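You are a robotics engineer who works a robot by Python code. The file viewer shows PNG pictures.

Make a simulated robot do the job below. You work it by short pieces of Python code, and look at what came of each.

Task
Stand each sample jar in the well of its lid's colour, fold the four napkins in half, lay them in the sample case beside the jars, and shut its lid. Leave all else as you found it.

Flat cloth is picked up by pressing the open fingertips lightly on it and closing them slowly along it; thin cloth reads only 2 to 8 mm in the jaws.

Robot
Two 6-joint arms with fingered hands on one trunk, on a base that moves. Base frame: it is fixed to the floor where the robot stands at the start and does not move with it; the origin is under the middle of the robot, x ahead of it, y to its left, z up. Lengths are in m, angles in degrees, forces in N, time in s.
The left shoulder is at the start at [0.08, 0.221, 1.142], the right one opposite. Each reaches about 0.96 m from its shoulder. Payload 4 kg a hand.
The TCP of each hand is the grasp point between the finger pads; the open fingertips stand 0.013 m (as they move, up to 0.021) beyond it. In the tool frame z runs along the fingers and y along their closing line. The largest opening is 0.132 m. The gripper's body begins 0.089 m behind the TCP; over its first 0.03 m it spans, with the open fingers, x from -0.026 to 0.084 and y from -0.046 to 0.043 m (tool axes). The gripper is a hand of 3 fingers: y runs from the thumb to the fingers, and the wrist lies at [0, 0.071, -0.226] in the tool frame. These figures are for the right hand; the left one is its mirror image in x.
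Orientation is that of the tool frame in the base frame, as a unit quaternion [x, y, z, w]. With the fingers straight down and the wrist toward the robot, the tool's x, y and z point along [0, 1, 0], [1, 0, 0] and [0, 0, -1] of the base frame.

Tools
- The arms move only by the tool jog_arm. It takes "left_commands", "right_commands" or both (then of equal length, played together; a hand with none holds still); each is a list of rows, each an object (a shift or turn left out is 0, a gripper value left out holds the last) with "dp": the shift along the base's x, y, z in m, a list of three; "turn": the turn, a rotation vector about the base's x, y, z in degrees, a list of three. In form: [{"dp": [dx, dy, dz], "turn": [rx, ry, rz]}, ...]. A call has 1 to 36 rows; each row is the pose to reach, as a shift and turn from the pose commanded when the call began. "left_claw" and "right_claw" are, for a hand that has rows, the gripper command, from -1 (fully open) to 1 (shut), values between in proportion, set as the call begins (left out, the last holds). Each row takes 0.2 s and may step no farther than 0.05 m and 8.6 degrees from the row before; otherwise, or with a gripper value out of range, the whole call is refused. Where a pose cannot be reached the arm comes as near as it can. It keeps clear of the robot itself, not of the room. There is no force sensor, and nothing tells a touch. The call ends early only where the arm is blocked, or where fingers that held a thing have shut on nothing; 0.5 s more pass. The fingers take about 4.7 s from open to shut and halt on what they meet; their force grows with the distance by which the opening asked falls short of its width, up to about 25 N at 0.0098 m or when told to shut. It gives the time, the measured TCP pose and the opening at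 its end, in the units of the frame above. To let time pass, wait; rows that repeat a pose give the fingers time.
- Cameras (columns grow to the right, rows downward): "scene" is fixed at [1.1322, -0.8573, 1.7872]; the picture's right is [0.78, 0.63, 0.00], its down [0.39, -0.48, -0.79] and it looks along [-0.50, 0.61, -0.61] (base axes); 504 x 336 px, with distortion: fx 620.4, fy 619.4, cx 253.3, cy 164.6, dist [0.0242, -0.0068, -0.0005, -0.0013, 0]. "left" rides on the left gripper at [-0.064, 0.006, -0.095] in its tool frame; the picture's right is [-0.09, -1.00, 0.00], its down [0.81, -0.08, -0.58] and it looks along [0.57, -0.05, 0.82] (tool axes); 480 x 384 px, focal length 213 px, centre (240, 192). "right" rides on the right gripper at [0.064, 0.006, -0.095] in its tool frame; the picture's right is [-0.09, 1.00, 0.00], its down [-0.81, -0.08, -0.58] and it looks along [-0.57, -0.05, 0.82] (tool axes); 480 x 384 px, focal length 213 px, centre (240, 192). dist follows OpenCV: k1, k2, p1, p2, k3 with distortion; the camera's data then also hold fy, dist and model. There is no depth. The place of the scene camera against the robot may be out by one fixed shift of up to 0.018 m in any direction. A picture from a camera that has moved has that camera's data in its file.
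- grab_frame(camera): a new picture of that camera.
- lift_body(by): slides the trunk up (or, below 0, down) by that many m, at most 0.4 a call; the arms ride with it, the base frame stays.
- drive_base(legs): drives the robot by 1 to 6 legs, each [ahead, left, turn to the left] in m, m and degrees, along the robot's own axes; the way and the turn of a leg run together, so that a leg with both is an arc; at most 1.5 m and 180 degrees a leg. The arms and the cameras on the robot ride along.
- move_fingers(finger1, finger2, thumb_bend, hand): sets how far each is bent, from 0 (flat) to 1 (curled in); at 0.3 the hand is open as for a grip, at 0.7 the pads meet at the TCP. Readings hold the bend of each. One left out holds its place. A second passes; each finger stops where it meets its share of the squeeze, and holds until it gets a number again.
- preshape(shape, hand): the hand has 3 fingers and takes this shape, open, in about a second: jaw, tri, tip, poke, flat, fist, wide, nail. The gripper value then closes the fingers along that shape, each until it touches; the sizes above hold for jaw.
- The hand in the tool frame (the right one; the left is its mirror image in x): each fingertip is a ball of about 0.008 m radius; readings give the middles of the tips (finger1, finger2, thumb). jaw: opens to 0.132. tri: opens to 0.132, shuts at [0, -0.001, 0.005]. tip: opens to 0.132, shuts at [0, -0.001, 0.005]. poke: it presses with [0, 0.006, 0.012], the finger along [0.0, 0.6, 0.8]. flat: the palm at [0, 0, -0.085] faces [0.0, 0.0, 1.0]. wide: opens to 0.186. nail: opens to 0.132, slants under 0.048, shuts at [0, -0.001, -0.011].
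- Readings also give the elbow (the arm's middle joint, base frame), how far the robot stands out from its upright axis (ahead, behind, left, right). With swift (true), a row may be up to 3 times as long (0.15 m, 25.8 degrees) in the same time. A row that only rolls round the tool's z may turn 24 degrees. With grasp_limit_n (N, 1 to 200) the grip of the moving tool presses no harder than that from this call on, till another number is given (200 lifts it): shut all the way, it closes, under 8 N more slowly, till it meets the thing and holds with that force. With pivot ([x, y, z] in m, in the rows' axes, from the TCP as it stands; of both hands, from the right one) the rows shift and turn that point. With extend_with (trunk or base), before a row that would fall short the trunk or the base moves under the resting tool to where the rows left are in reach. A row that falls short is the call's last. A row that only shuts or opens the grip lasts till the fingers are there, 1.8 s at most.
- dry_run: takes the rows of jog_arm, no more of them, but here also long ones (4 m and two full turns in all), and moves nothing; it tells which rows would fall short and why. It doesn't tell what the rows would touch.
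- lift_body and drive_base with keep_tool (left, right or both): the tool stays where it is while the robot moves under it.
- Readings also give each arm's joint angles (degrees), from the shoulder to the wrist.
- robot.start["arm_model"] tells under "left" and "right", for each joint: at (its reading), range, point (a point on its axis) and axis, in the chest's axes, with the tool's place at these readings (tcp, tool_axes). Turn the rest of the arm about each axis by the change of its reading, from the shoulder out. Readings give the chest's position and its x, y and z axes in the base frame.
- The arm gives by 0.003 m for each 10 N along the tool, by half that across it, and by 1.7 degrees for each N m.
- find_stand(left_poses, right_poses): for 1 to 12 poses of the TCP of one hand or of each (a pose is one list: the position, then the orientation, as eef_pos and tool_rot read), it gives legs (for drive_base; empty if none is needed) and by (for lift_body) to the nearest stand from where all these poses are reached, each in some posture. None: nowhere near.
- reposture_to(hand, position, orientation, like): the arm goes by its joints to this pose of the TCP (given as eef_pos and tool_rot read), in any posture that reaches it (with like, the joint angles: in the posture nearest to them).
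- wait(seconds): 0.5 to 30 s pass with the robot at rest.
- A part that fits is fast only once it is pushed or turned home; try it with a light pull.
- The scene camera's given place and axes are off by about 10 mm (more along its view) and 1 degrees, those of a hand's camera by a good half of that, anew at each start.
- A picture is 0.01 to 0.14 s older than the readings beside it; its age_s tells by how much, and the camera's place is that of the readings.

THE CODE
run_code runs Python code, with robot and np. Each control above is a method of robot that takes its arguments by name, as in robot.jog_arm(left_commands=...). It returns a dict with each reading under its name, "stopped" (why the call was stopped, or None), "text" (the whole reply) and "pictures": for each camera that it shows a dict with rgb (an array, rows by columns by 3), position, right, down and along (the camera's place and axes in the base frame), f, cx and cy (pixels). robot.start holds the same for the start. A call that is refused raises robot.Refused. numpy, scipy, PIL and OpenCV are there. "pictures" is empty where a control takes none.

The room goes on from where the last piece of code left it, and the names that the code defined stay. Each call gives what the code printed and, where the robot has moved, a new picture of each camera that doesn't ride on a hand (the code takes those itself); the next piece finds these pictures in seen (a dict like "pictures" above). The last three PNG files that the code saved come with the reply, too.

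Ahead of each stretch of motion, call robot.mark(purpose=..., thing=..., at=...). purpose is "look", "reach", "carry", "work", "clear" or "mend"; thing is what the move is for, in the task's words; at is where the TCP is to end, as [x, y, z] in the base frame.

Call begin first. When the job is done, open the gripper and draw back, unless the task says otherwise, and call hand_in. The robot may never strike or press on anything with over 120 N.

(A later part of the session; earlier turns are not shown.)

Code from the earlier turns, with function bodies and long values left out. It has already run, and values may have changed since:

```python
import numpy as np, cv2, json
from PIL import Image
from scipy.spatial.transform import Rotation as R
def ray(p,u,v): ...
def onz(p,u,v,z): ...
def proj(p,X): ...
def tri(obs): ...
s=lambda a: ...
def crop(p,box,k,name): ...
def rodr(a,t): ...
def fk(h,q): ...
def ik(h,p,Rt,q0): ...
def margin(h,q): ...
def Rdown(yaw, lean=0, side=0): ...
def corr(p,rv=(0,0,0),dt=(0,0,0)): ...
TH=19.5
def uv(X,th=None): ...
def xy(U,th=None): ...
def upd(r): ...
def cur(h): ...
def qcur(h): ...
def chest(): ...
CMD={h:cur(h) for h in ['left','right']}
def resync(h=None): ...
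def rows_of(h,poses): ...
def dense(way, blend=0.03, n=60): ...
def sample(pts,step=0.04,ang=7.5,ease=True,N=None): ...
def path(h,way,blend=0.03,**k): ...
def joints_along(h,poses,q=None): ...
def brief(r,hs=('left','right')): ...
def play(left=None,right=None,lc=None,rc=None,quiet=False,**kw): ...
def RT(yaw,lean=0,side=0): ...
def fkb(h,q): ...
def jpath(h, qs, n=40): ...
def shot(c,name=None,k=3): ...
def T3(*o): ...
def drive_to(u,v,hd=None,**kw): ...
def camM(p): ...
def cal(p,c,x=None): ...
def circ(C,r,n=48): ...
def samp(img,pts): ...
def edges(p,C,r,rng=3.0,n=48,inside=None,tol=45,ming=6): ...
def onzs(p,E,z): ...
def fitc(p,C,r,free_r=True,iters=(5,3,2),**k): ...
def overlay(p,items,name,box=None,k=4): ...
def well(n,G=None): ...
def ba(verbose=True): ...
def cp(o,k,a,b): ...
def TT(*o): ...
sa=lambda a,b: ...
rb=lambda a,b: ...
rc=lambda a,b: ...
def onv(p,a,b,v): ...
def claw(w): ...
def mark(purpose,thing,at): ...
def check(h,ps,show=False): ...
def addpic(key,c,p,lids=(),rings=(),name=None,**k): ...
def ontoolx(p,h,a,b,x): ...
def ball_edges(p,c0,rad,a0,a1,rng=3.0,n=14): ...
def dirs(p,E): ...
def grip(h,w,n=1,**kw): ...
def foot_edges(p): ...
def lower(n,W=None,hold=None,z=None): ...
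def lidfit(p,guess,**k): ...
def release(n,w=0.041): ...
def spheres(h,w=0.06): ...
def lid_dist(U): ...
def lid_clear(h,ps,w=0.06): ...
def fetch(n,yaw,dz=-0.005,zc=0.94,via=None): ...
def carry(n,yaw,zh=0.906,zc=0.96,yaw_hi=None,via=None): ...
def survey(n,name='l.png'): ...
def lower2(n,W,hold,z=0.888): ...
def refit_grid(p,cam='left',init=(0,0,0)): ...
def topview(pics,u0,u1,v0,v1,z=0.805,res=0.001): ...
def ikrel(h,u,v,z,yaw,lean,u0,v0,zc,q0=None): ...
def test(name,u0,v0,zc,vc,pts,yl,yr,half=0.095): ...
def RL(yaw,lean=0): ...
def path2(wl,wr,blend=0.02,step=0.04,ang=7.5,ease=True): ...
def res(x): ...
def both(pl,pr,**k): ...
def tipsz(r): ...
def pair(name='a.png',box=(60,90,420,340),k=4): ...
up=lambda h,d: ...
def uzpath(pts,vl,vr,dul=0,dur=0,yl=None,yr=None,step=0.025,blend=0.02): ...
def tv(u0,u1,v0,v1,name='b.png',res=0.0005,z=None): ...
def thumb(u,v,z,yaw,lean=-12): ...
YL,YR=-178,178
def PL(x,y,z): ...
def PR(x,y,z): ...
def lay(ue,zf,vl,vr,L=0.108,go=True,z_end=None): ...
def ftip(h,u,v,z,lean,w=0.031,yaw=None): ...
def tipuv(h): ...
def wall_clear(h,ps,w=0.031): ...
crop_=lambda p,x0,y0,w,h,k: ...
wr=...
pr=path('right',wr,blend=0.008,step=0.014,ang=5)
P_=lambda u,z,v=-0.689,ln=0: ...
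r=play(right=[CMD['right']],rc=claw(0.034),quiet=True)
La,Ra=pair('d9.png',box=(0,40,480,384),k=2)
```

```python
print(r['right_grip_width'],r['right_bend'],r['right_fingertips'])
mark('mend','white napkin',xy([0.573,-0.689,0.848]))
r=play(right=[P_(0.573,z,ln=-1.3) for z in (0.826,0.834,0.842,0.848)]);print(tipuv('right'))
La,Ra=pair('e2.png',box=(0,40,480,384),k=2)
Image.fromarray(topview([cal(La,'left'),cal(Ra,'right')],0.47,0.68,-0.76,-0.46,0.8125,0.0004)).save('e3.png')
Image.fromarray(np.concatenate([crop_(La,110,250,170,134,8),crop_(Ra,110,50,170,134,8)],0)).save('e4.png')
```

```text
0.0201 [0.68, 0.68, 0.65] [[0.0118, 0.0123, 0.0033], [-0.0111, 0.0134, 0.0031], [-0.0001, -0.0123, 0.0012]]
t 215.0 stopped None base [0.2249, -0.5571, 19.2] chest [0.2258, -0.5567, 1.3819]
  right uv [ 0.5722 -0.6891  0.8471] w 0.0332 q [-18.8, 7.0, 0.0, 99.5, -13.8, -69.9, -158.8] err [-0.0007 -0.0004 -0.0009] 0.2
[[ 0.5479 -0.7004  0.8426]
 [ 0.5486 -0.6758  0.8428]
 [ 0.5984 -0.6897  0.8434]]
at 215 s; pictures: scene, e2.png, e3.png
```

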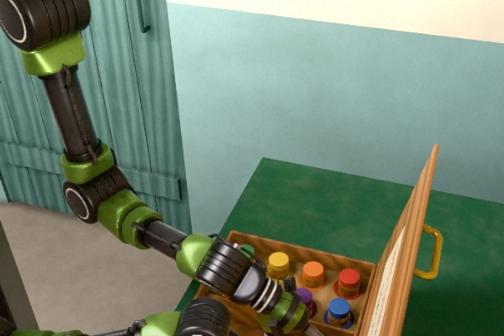

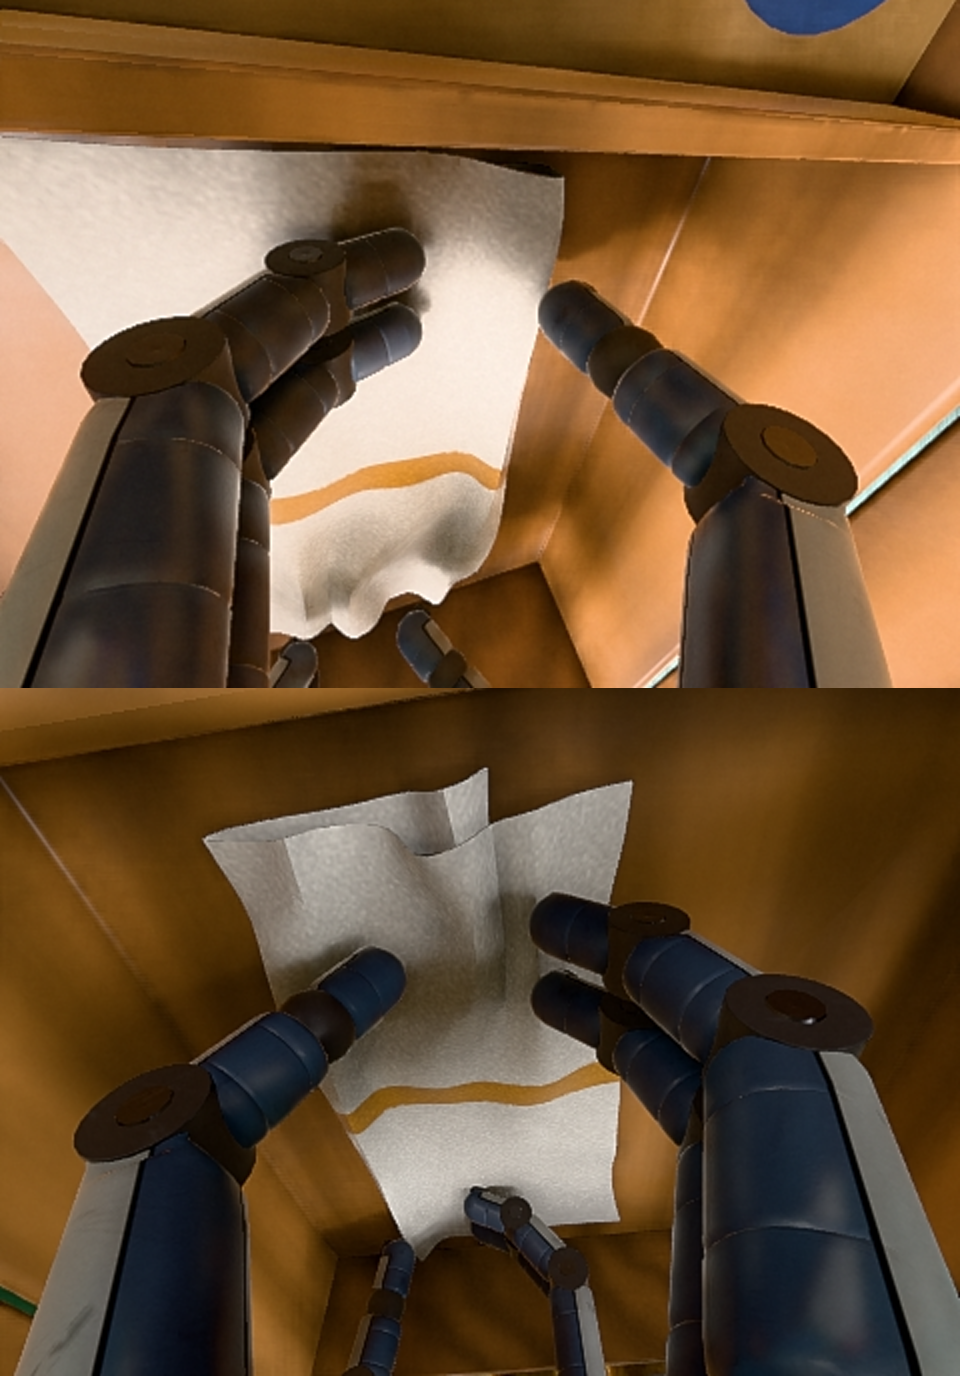

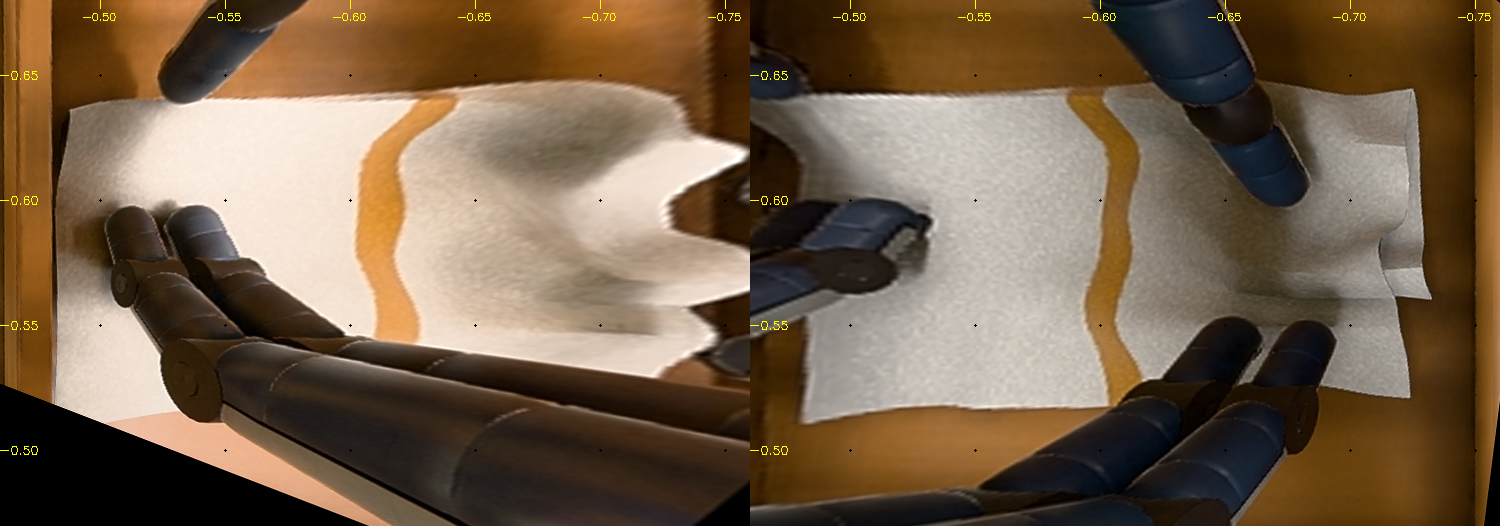

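View /workdir/runs/start0/e4.png

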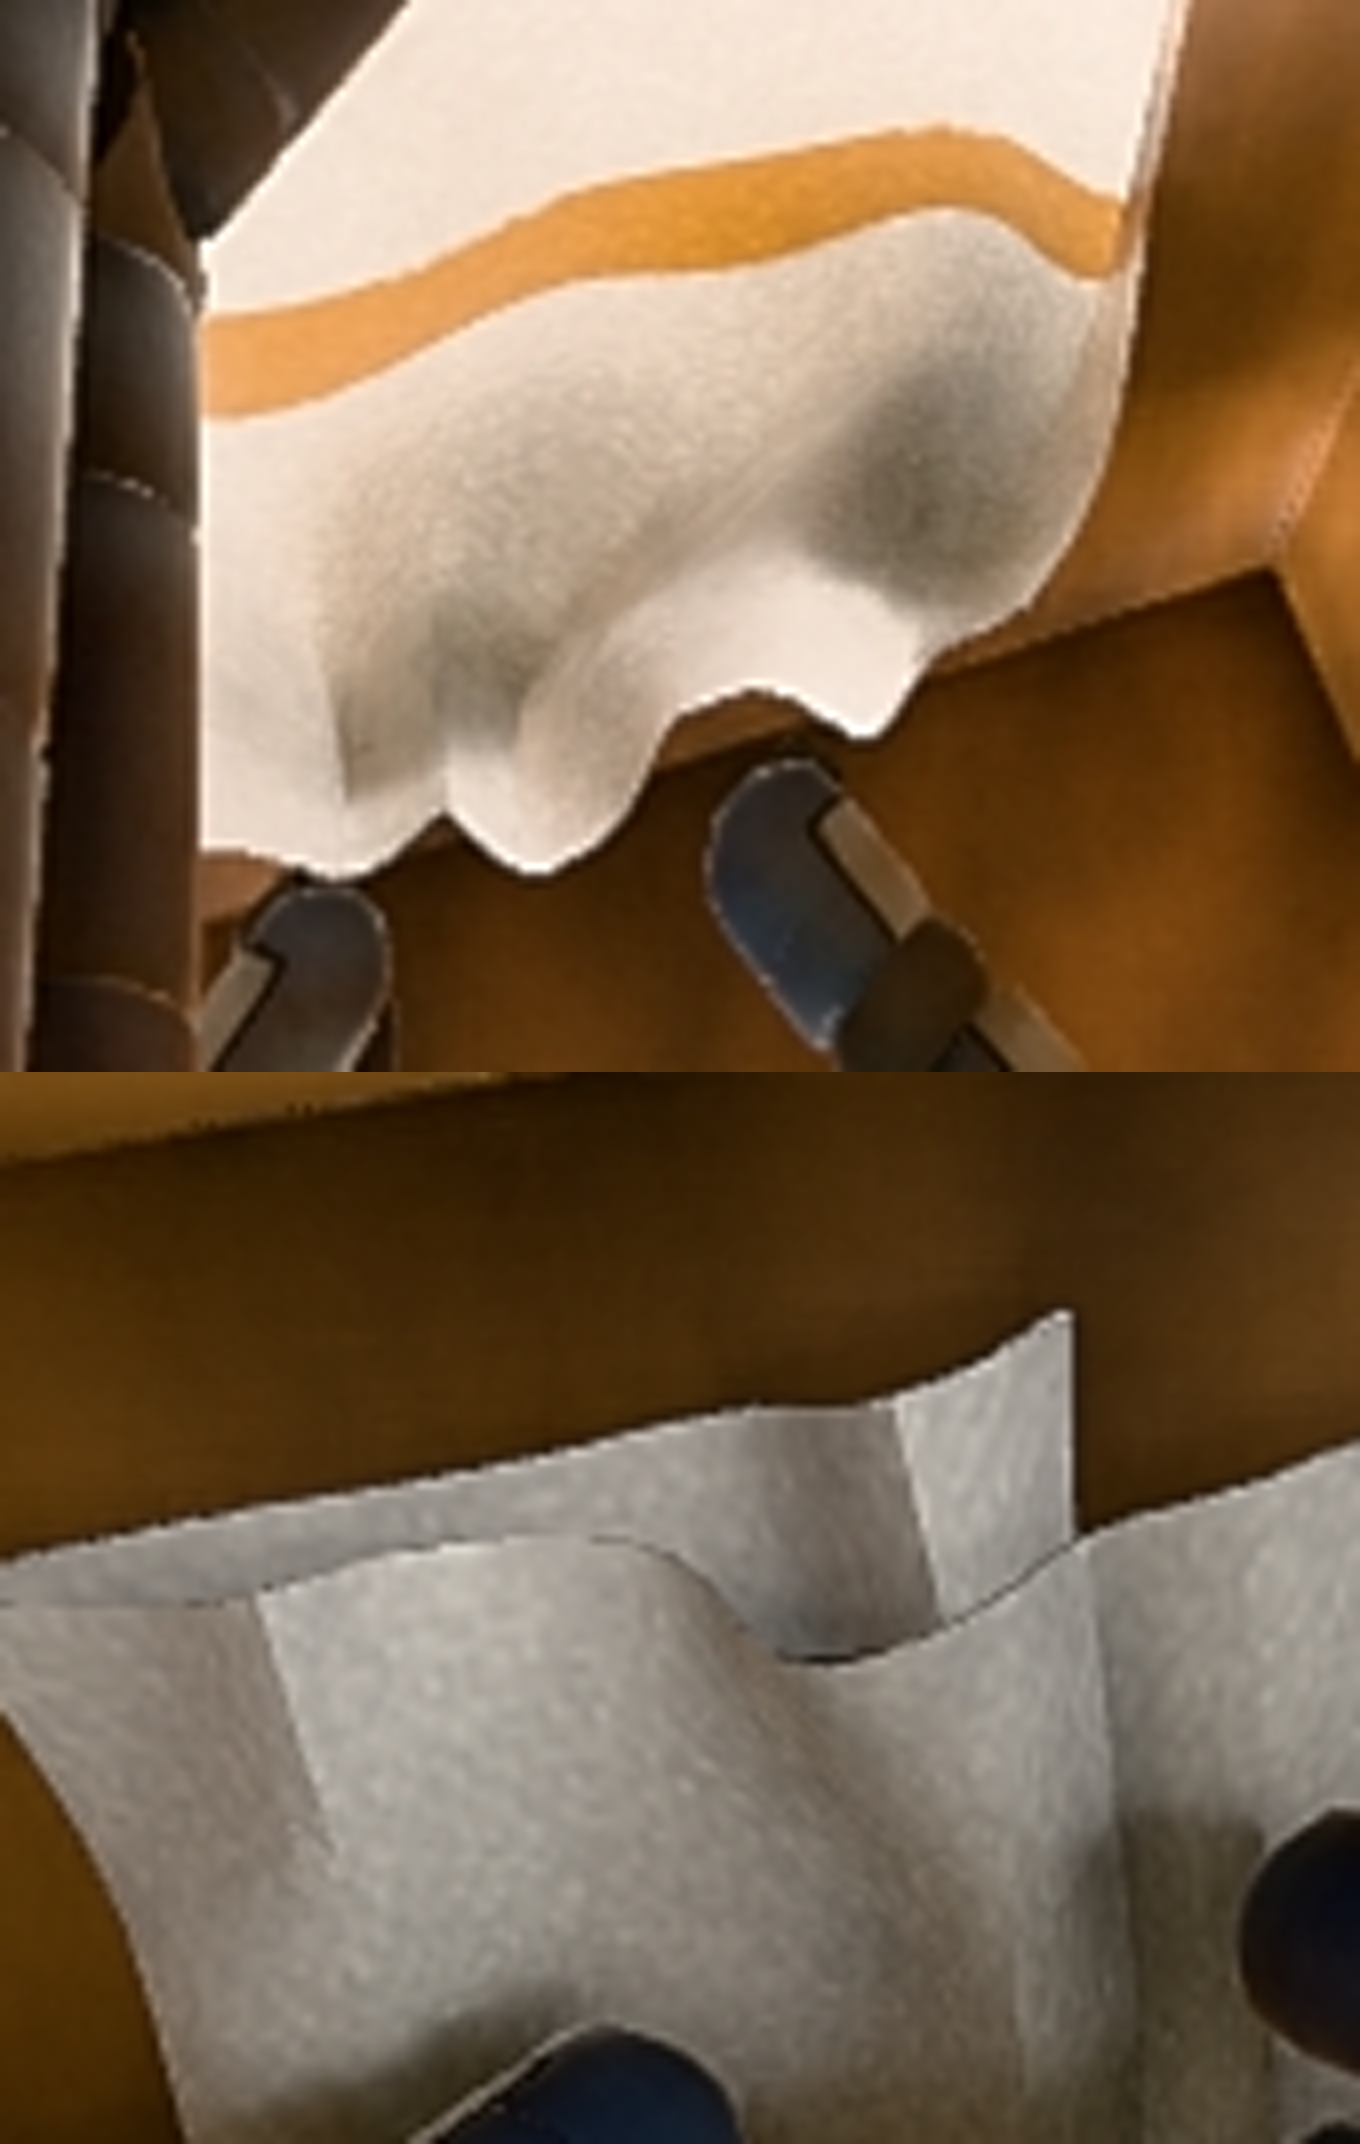

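```python
Lc,Rc=cal(La,'left'),cal(Ra,'right')
def onv(p,x,y,v):
    o,d=ray(p,x,y);o_=uv(o);d_=uv(o+d)-o_;return o_+d_*(v-o_[1])/d_[1]
for x,y in [(205,850),(280,865),(340,878),(400,845),(445,812),(490,855),(540,876),(610,835),(670,725),(750,688),(810,715),(865,738),(925,665),(1030,605),(1100,480)]:
    print((x,y),np.round(onv(Lc,110+x/8-0.5,250+y/8-0.5,-0.722),4))
```

```text
(205, 850) [ 0.5295 -0.722   0.8128]
(280, 865) [ 0.5382 -0.722   0.8172]
(340, 878) [ 0.5452 -0.722   0.8207]
(400, 845) [ 0.5523 -0.722   0.8193]
(445, 812) [ 0.5579 -0.722   0.8173]
(490, 855) [ 0.563  -0.722   0.8237]
(540, 876) [ 0.5687 -0.722   0.8278]
(610, 835) [ 0.5777 -0.722   0.826 ]
(670, 725) [ 0.5871 -0.722   0.8157]
(750, 688) [ 0.5984 -0.722   0.8144]
(810, 715) [ 0.6056 -0.722   0.82  ]
(865, 738) [ 0.6121 -0.722   0.8249]
(925, 665) [ 0.6226 -0.722   0.8186]
(1030, 605) [ 0.6396 -0.722   0.8153]
(1100, 480) [ 0.6561 -0.722   0.8013]
at 215 s; pictures: none, as the robot has not moved
```

```python
def RLr(yaw,lean,roll):
    # roll>0: top of the hand leans to the left
    return R.from_euler('z',TH,degrees=True).as_matrix()@R.from_euler('x',-roll,degrees=True).as_matrix()@R.from_euler('y',-lean,degrees=True).as_matrix()@Rdown(yaw)
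Rm=RLr(180,0,4)
print('tool z in uv',uv(Rm[:,2]))
r=upd(robot.move_fingers(finger1=0.635,finger2=0.15,thumb_bend=0.67,hand='right'))
print(r['right_bend'],r['right_fingertips'])
f1=np.array(r['right_fingertips'][0])
F1=lambda u,v,z:(xy([u,v,z])-Rm@f1,Rm)
mark('mend','white napkin',F1(0.567,-0.7275,0.8158)[0])
pr=path('right',[F1(0.567,-0.7275,0.842),F1(0.567,-0.7275,0.8158)],blend=0.006,step=0.012,ang=4)
check('right',pr);print(wall_clear('right',pr,0.03))
r=play(right=pr);print(tipuv('right'))
La,Ra=pair('e5.png',box=(0,40,480,384),k=2)
Image.fromarray(topview([cal(La,'left'),cal(Ra,'right')],0.47,0.68,-0.76,-0.46,0.8125,0.0004)).save('e6.png')
```

```text
tool z in uv [-0.     -0.0698 -0.9976]
[0.63, 0.3, 0.67] [[0.0119, 0.0204, 0.0052], [-0.0112, 0.0747, 0.0027], [0.0009, -0.0143, 0.0044]]
right rows 6 ik err 0.0000 margin 8 last q [ -17.    8.    0.   93.  -15.  -64. -163.] elbow zmin 1.016
{'back': np.float64(0.0381), 'front': np.float64(0.1168), 'right': np.float64(0.0067), 'div': np.float64(0.1986), 'jars': np.float64(0.2101)}
t 218.0 stopped None base [0.2249, -0.5571, 19.2] chest [0.2248, -0.557, 1.3821]
  right uv [ 0.5881 -0.7155  0.8234] w 0.0195 q [-16.7, 7.4, 0.0, 94.5, -15.1, -64.0, -163.1] err [0.0007 0.0001 0.0032] 0.5
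[[ 0.5678 -0.7277  0.8189]
 [ 0.4987 -0.7035  0.8248]
 [ 0.6013 -0.7154  0.82  ]]
at 218 s; pictures: scene, e5.png, e6.png
```

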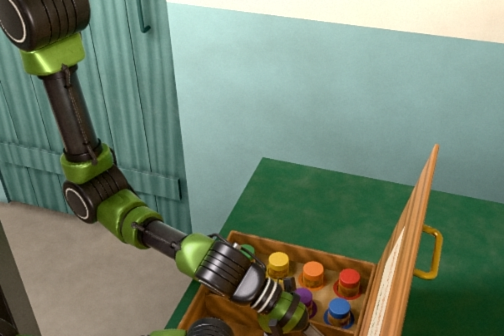

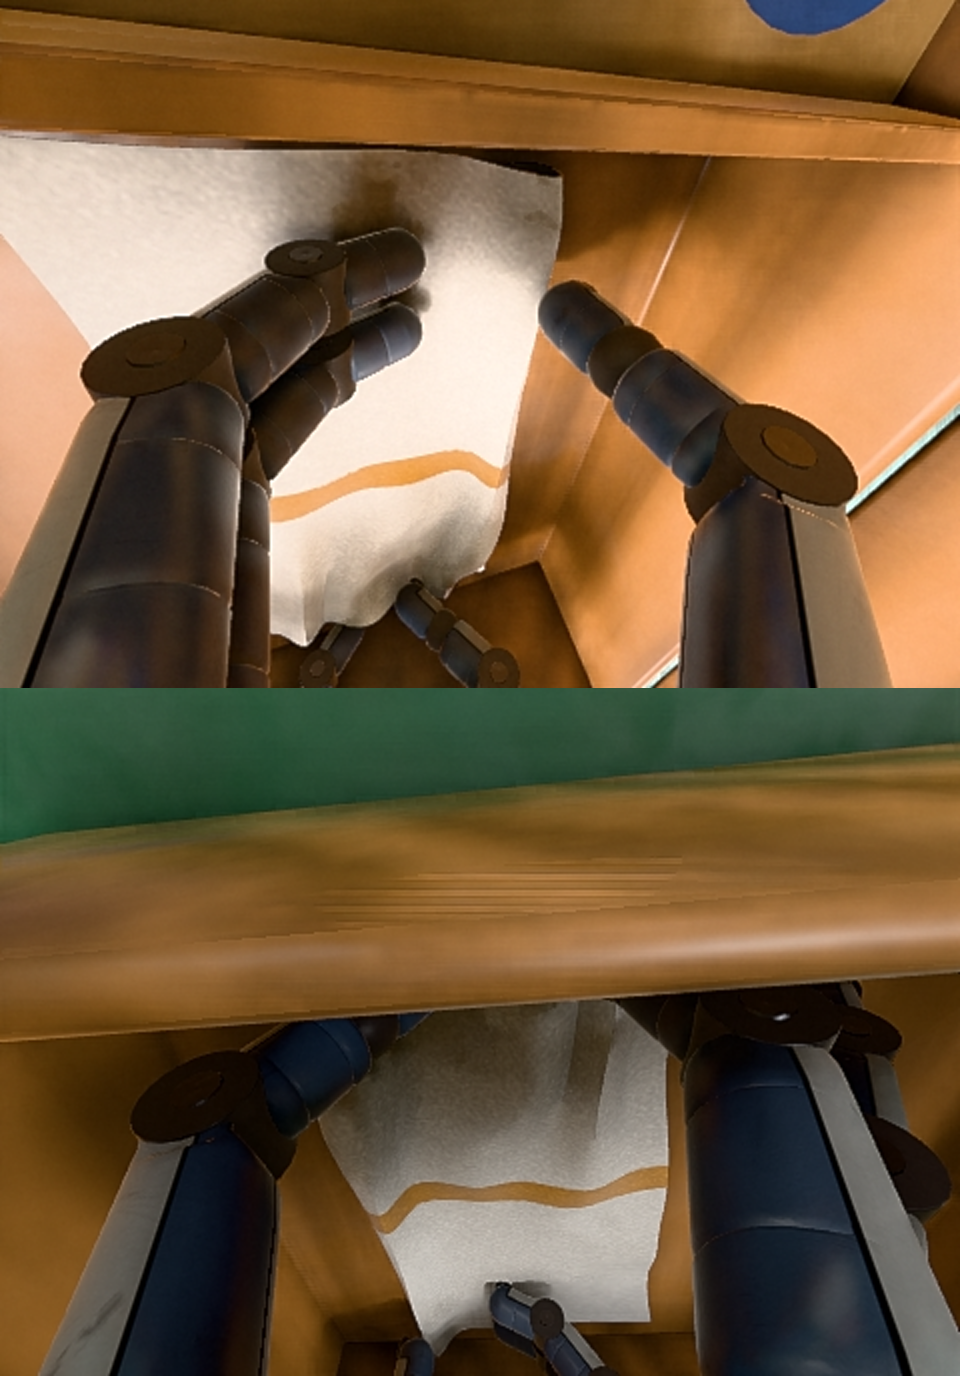

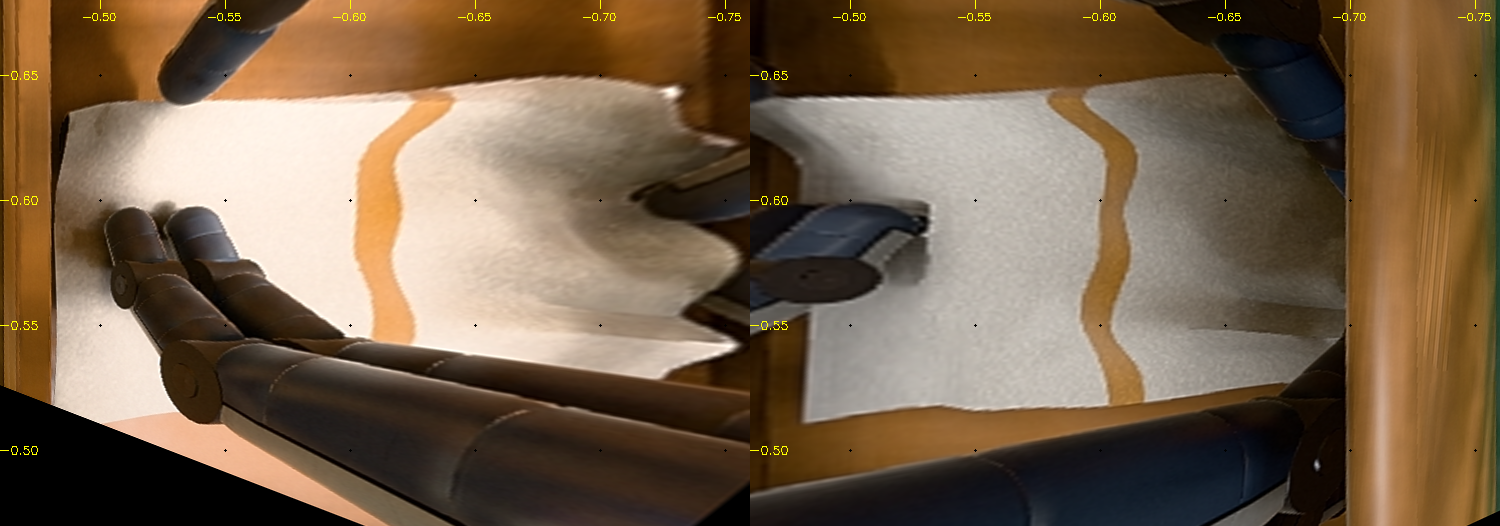

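```python
Rm=RLr(180,-1.2,4)
r=play(right=[F1(0.567,-0.7275,0.8162)],quiet=True)
r=upd(robot.move_fingers(thumb_bend=0.54,hand='right'));print(r['right_bend'],tipuv('right'))
La,Ra=pair('e7.png',box=(0,40,480,384),k=2)
Image.fromarray(topview([cal(La,'left'),cal(Ra,'right')],0.47,0.68,-0.76,-0.46,0.8125,0.0004)).save('e8.png')
Image.fromarray(crop_(La,110,250,170,134,8)).save('e9.png')
```

```text
[0.63, 0.16, 0.56] [[ 0.5665 -0.7272  0.8187]
 [ 0.4975 -0.7029  0.8258]
 [ 0.6175 -0.7156  0.8197]]
at 220 s; pictures: scene, e7.png, e8.png, e9.png
```

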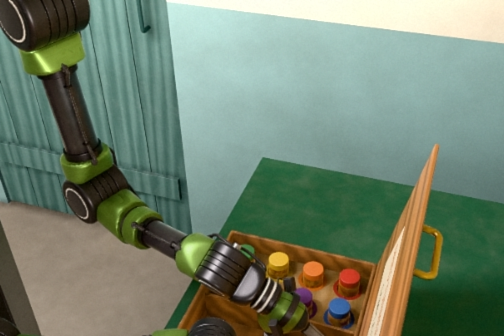

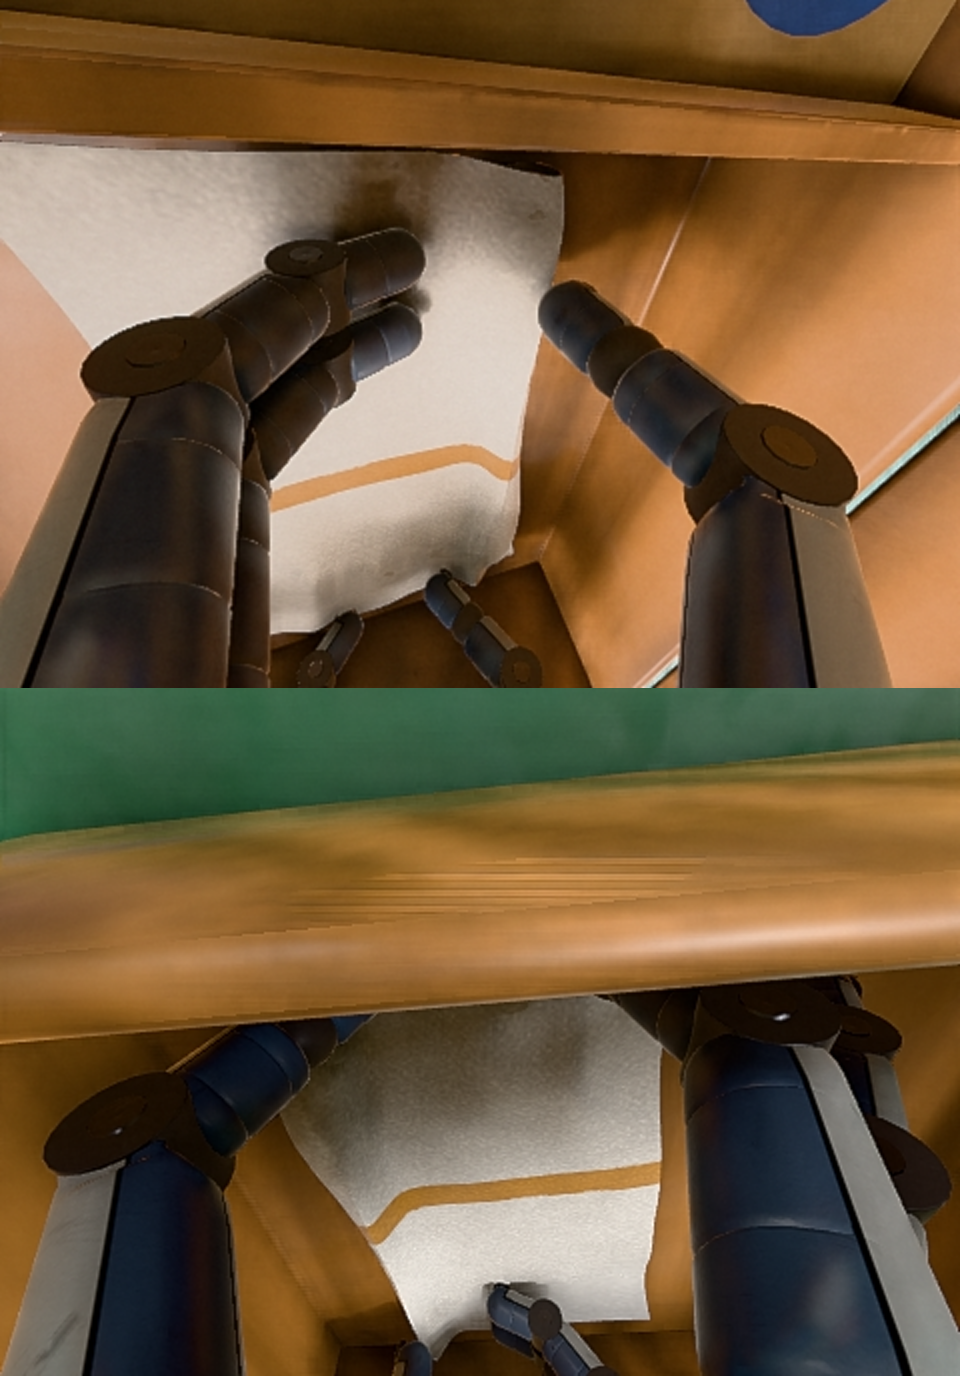

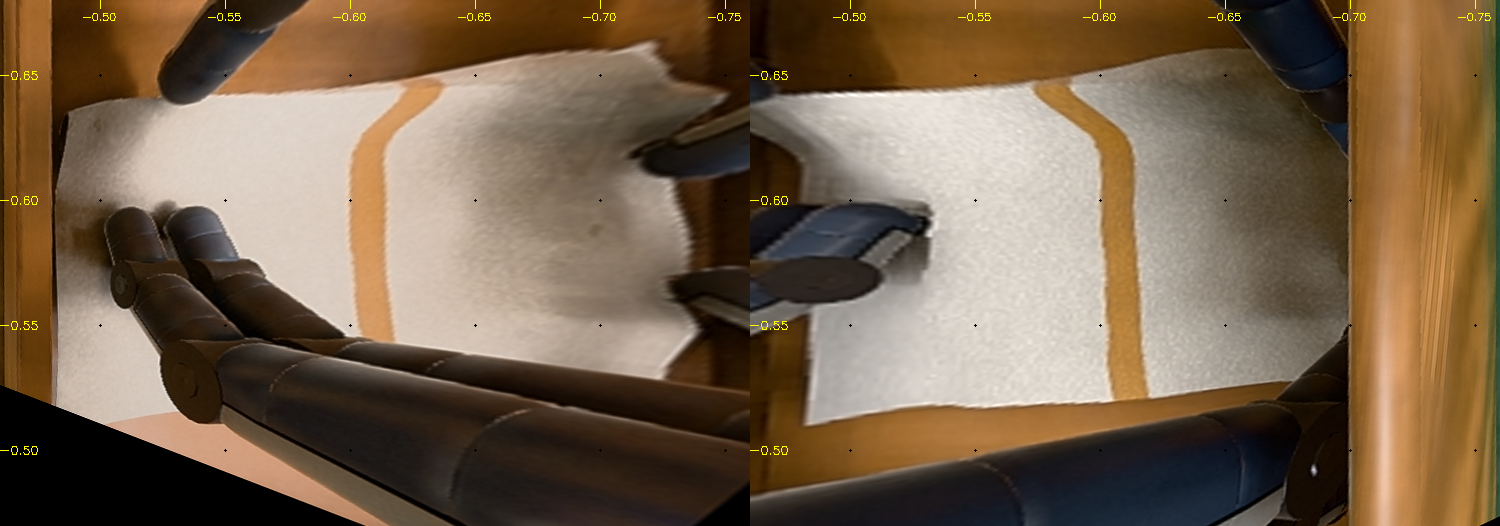

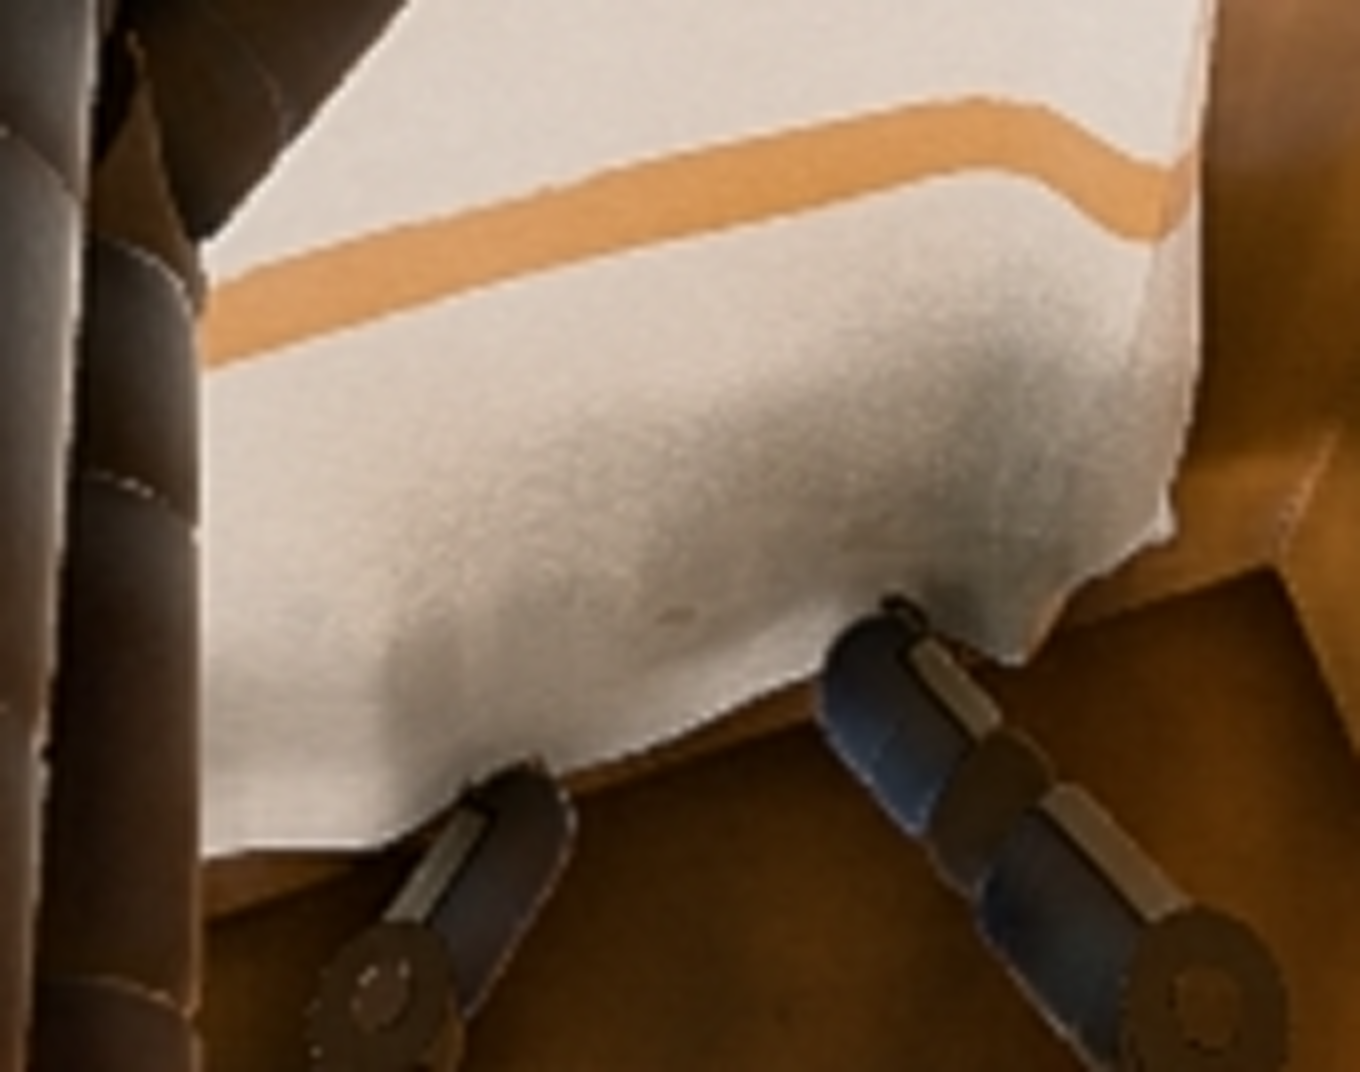

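```python
r=upd(robot.move_fingers(thumb_bend=0.43,hand='right'));print(r['right_bend'],tipuv('right'))
La,Ra=pair('f1.png',box=(0,40,480,384),k=2)
Image.fromarray(topview([cal(La,'left'),cal(Ra,'right')],0.47,0.70,-0.76,-0.46,0.8125,0.0004)).save('f2.png')
Image.fromarray(crop_(La,110,250,170,134,8)).save('f3.png')
```

```text
[0.63, 0.16, 0.45] [[ 0.5688 -0.7259  0.8184]
 [ 0.4979 -0.7028  0.8252]
 [ 0.6385 -0.715   0.818 ]]
at 220 s; pictures: scene, f1.png, f2.png, f3.png
```

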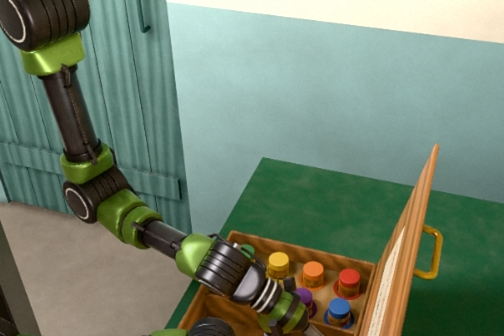

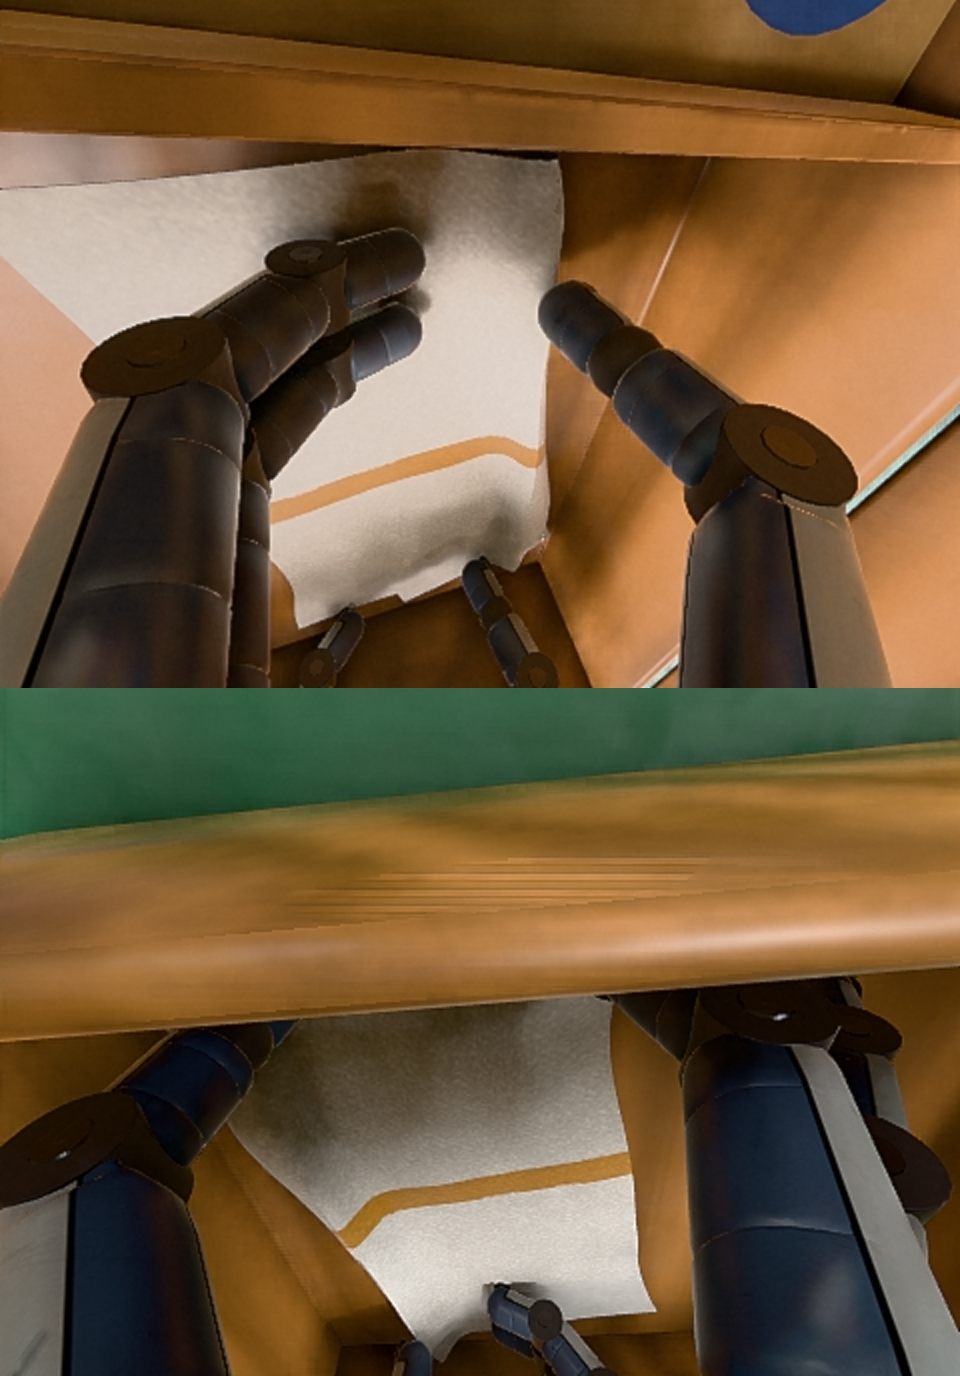

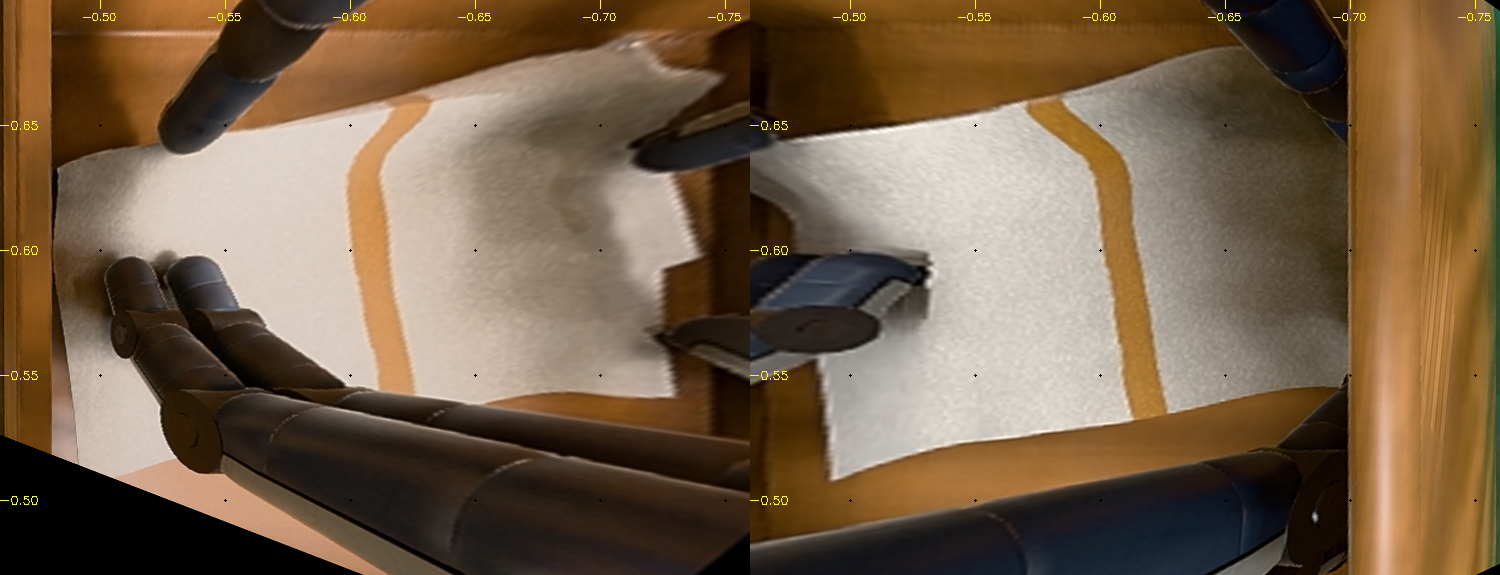

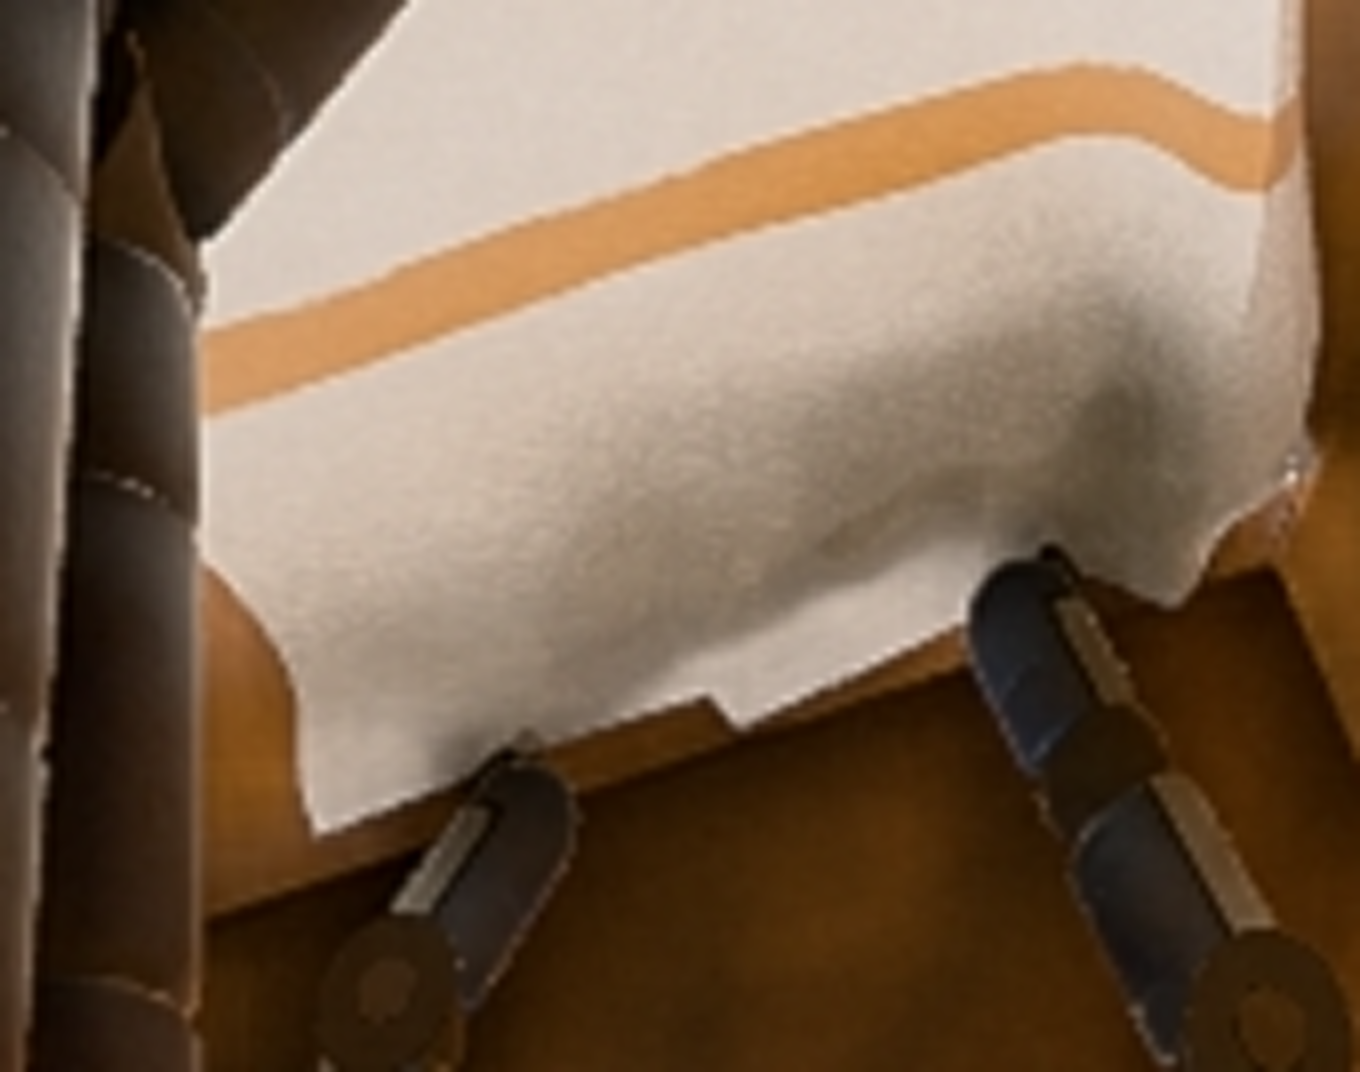

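```python
mark('mend','white napkin',F1(0.497,-0.7255,0.8172)[0])
n=9
pl=[ftip('left',u,-0.519,0.8178,20) for u in np.linspace(0.589,0.566,n+1)[1:]]
pr=[F1(u,v,0.8172) for u,v in zip(np.linspace(0.567,0.497,n+1)[1:],np.linspace(-0.7275,-0.7285,n+1)[1:])]
check('left',pl);check('right',pr);print(wall_clear('right',pr,0.03))
print('finger2 u at end',0.497-0.07)
r=both(pl,pr);print(tipuv('left'),tipuv('right'))
La,Ra=pair('f4.png',box=(0,40,480,384),k=2)
Image.fromarray(topview([cal(La,'left'),cal(Ra,'right')],0.43,0.70,-0.76,-0.46,0.8125,0.0004)).save('f5.png')
Image.fromarray(crop_(La,60,250,170,134,8)).save('f6.png')
```

```text
left rows 9 ik err 0.0000 margin 26 last q [ -22.   -2.    0.  100.  -30.  -45. -144.] elbow zmin 1.006
right rows 9 ik err 0.0000 margin 9 last q [ -19.   -1.    0.  105.  -16.  -68. -161.] elbow zmin 1.006
{'back': np.float64(0.0368), 'front': np.float64(0.0638), 'right': np.float64(0.0057), 'div': np.float64(0.2176), 'jars': np.float64(0.228)}
finger2 u at end 0.427
t 222.7 stopped None base [0.2249, -0.5571, 19.2] chest [0.2248, -0.557, 1.3819]
  left uv [ 0.586  -0.5165  0.8307] w 0.0316 q [-22.3, -2.7, 0.0, 101.3, -29.8, -44.8, -144.7] err [-0.0009  0.0014  0.0002] 0.1
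  right uv [ 0.519  -0.7169  0.8224] w 0.0601 q [-19.4, -2.2, 0.0, 105.6, -16.5, -67.0, -160.9] err [ 0.0016 -0.      0.0013] 0.8
[[ 0.5655 -0.5053  0.818 ]
 [ 0.5663 -0.5292  0.8179]
 [ 0.6109 -0.5159  0.8357]] [[ 0.5005 -0.728   0.8182]
 [ 0.4296 -0.7048  0.8253]
 [ 0.5752 -0.717   0.8181]]
at 223 s; pictures: scene, f4.png, f5.png, f6.png
```

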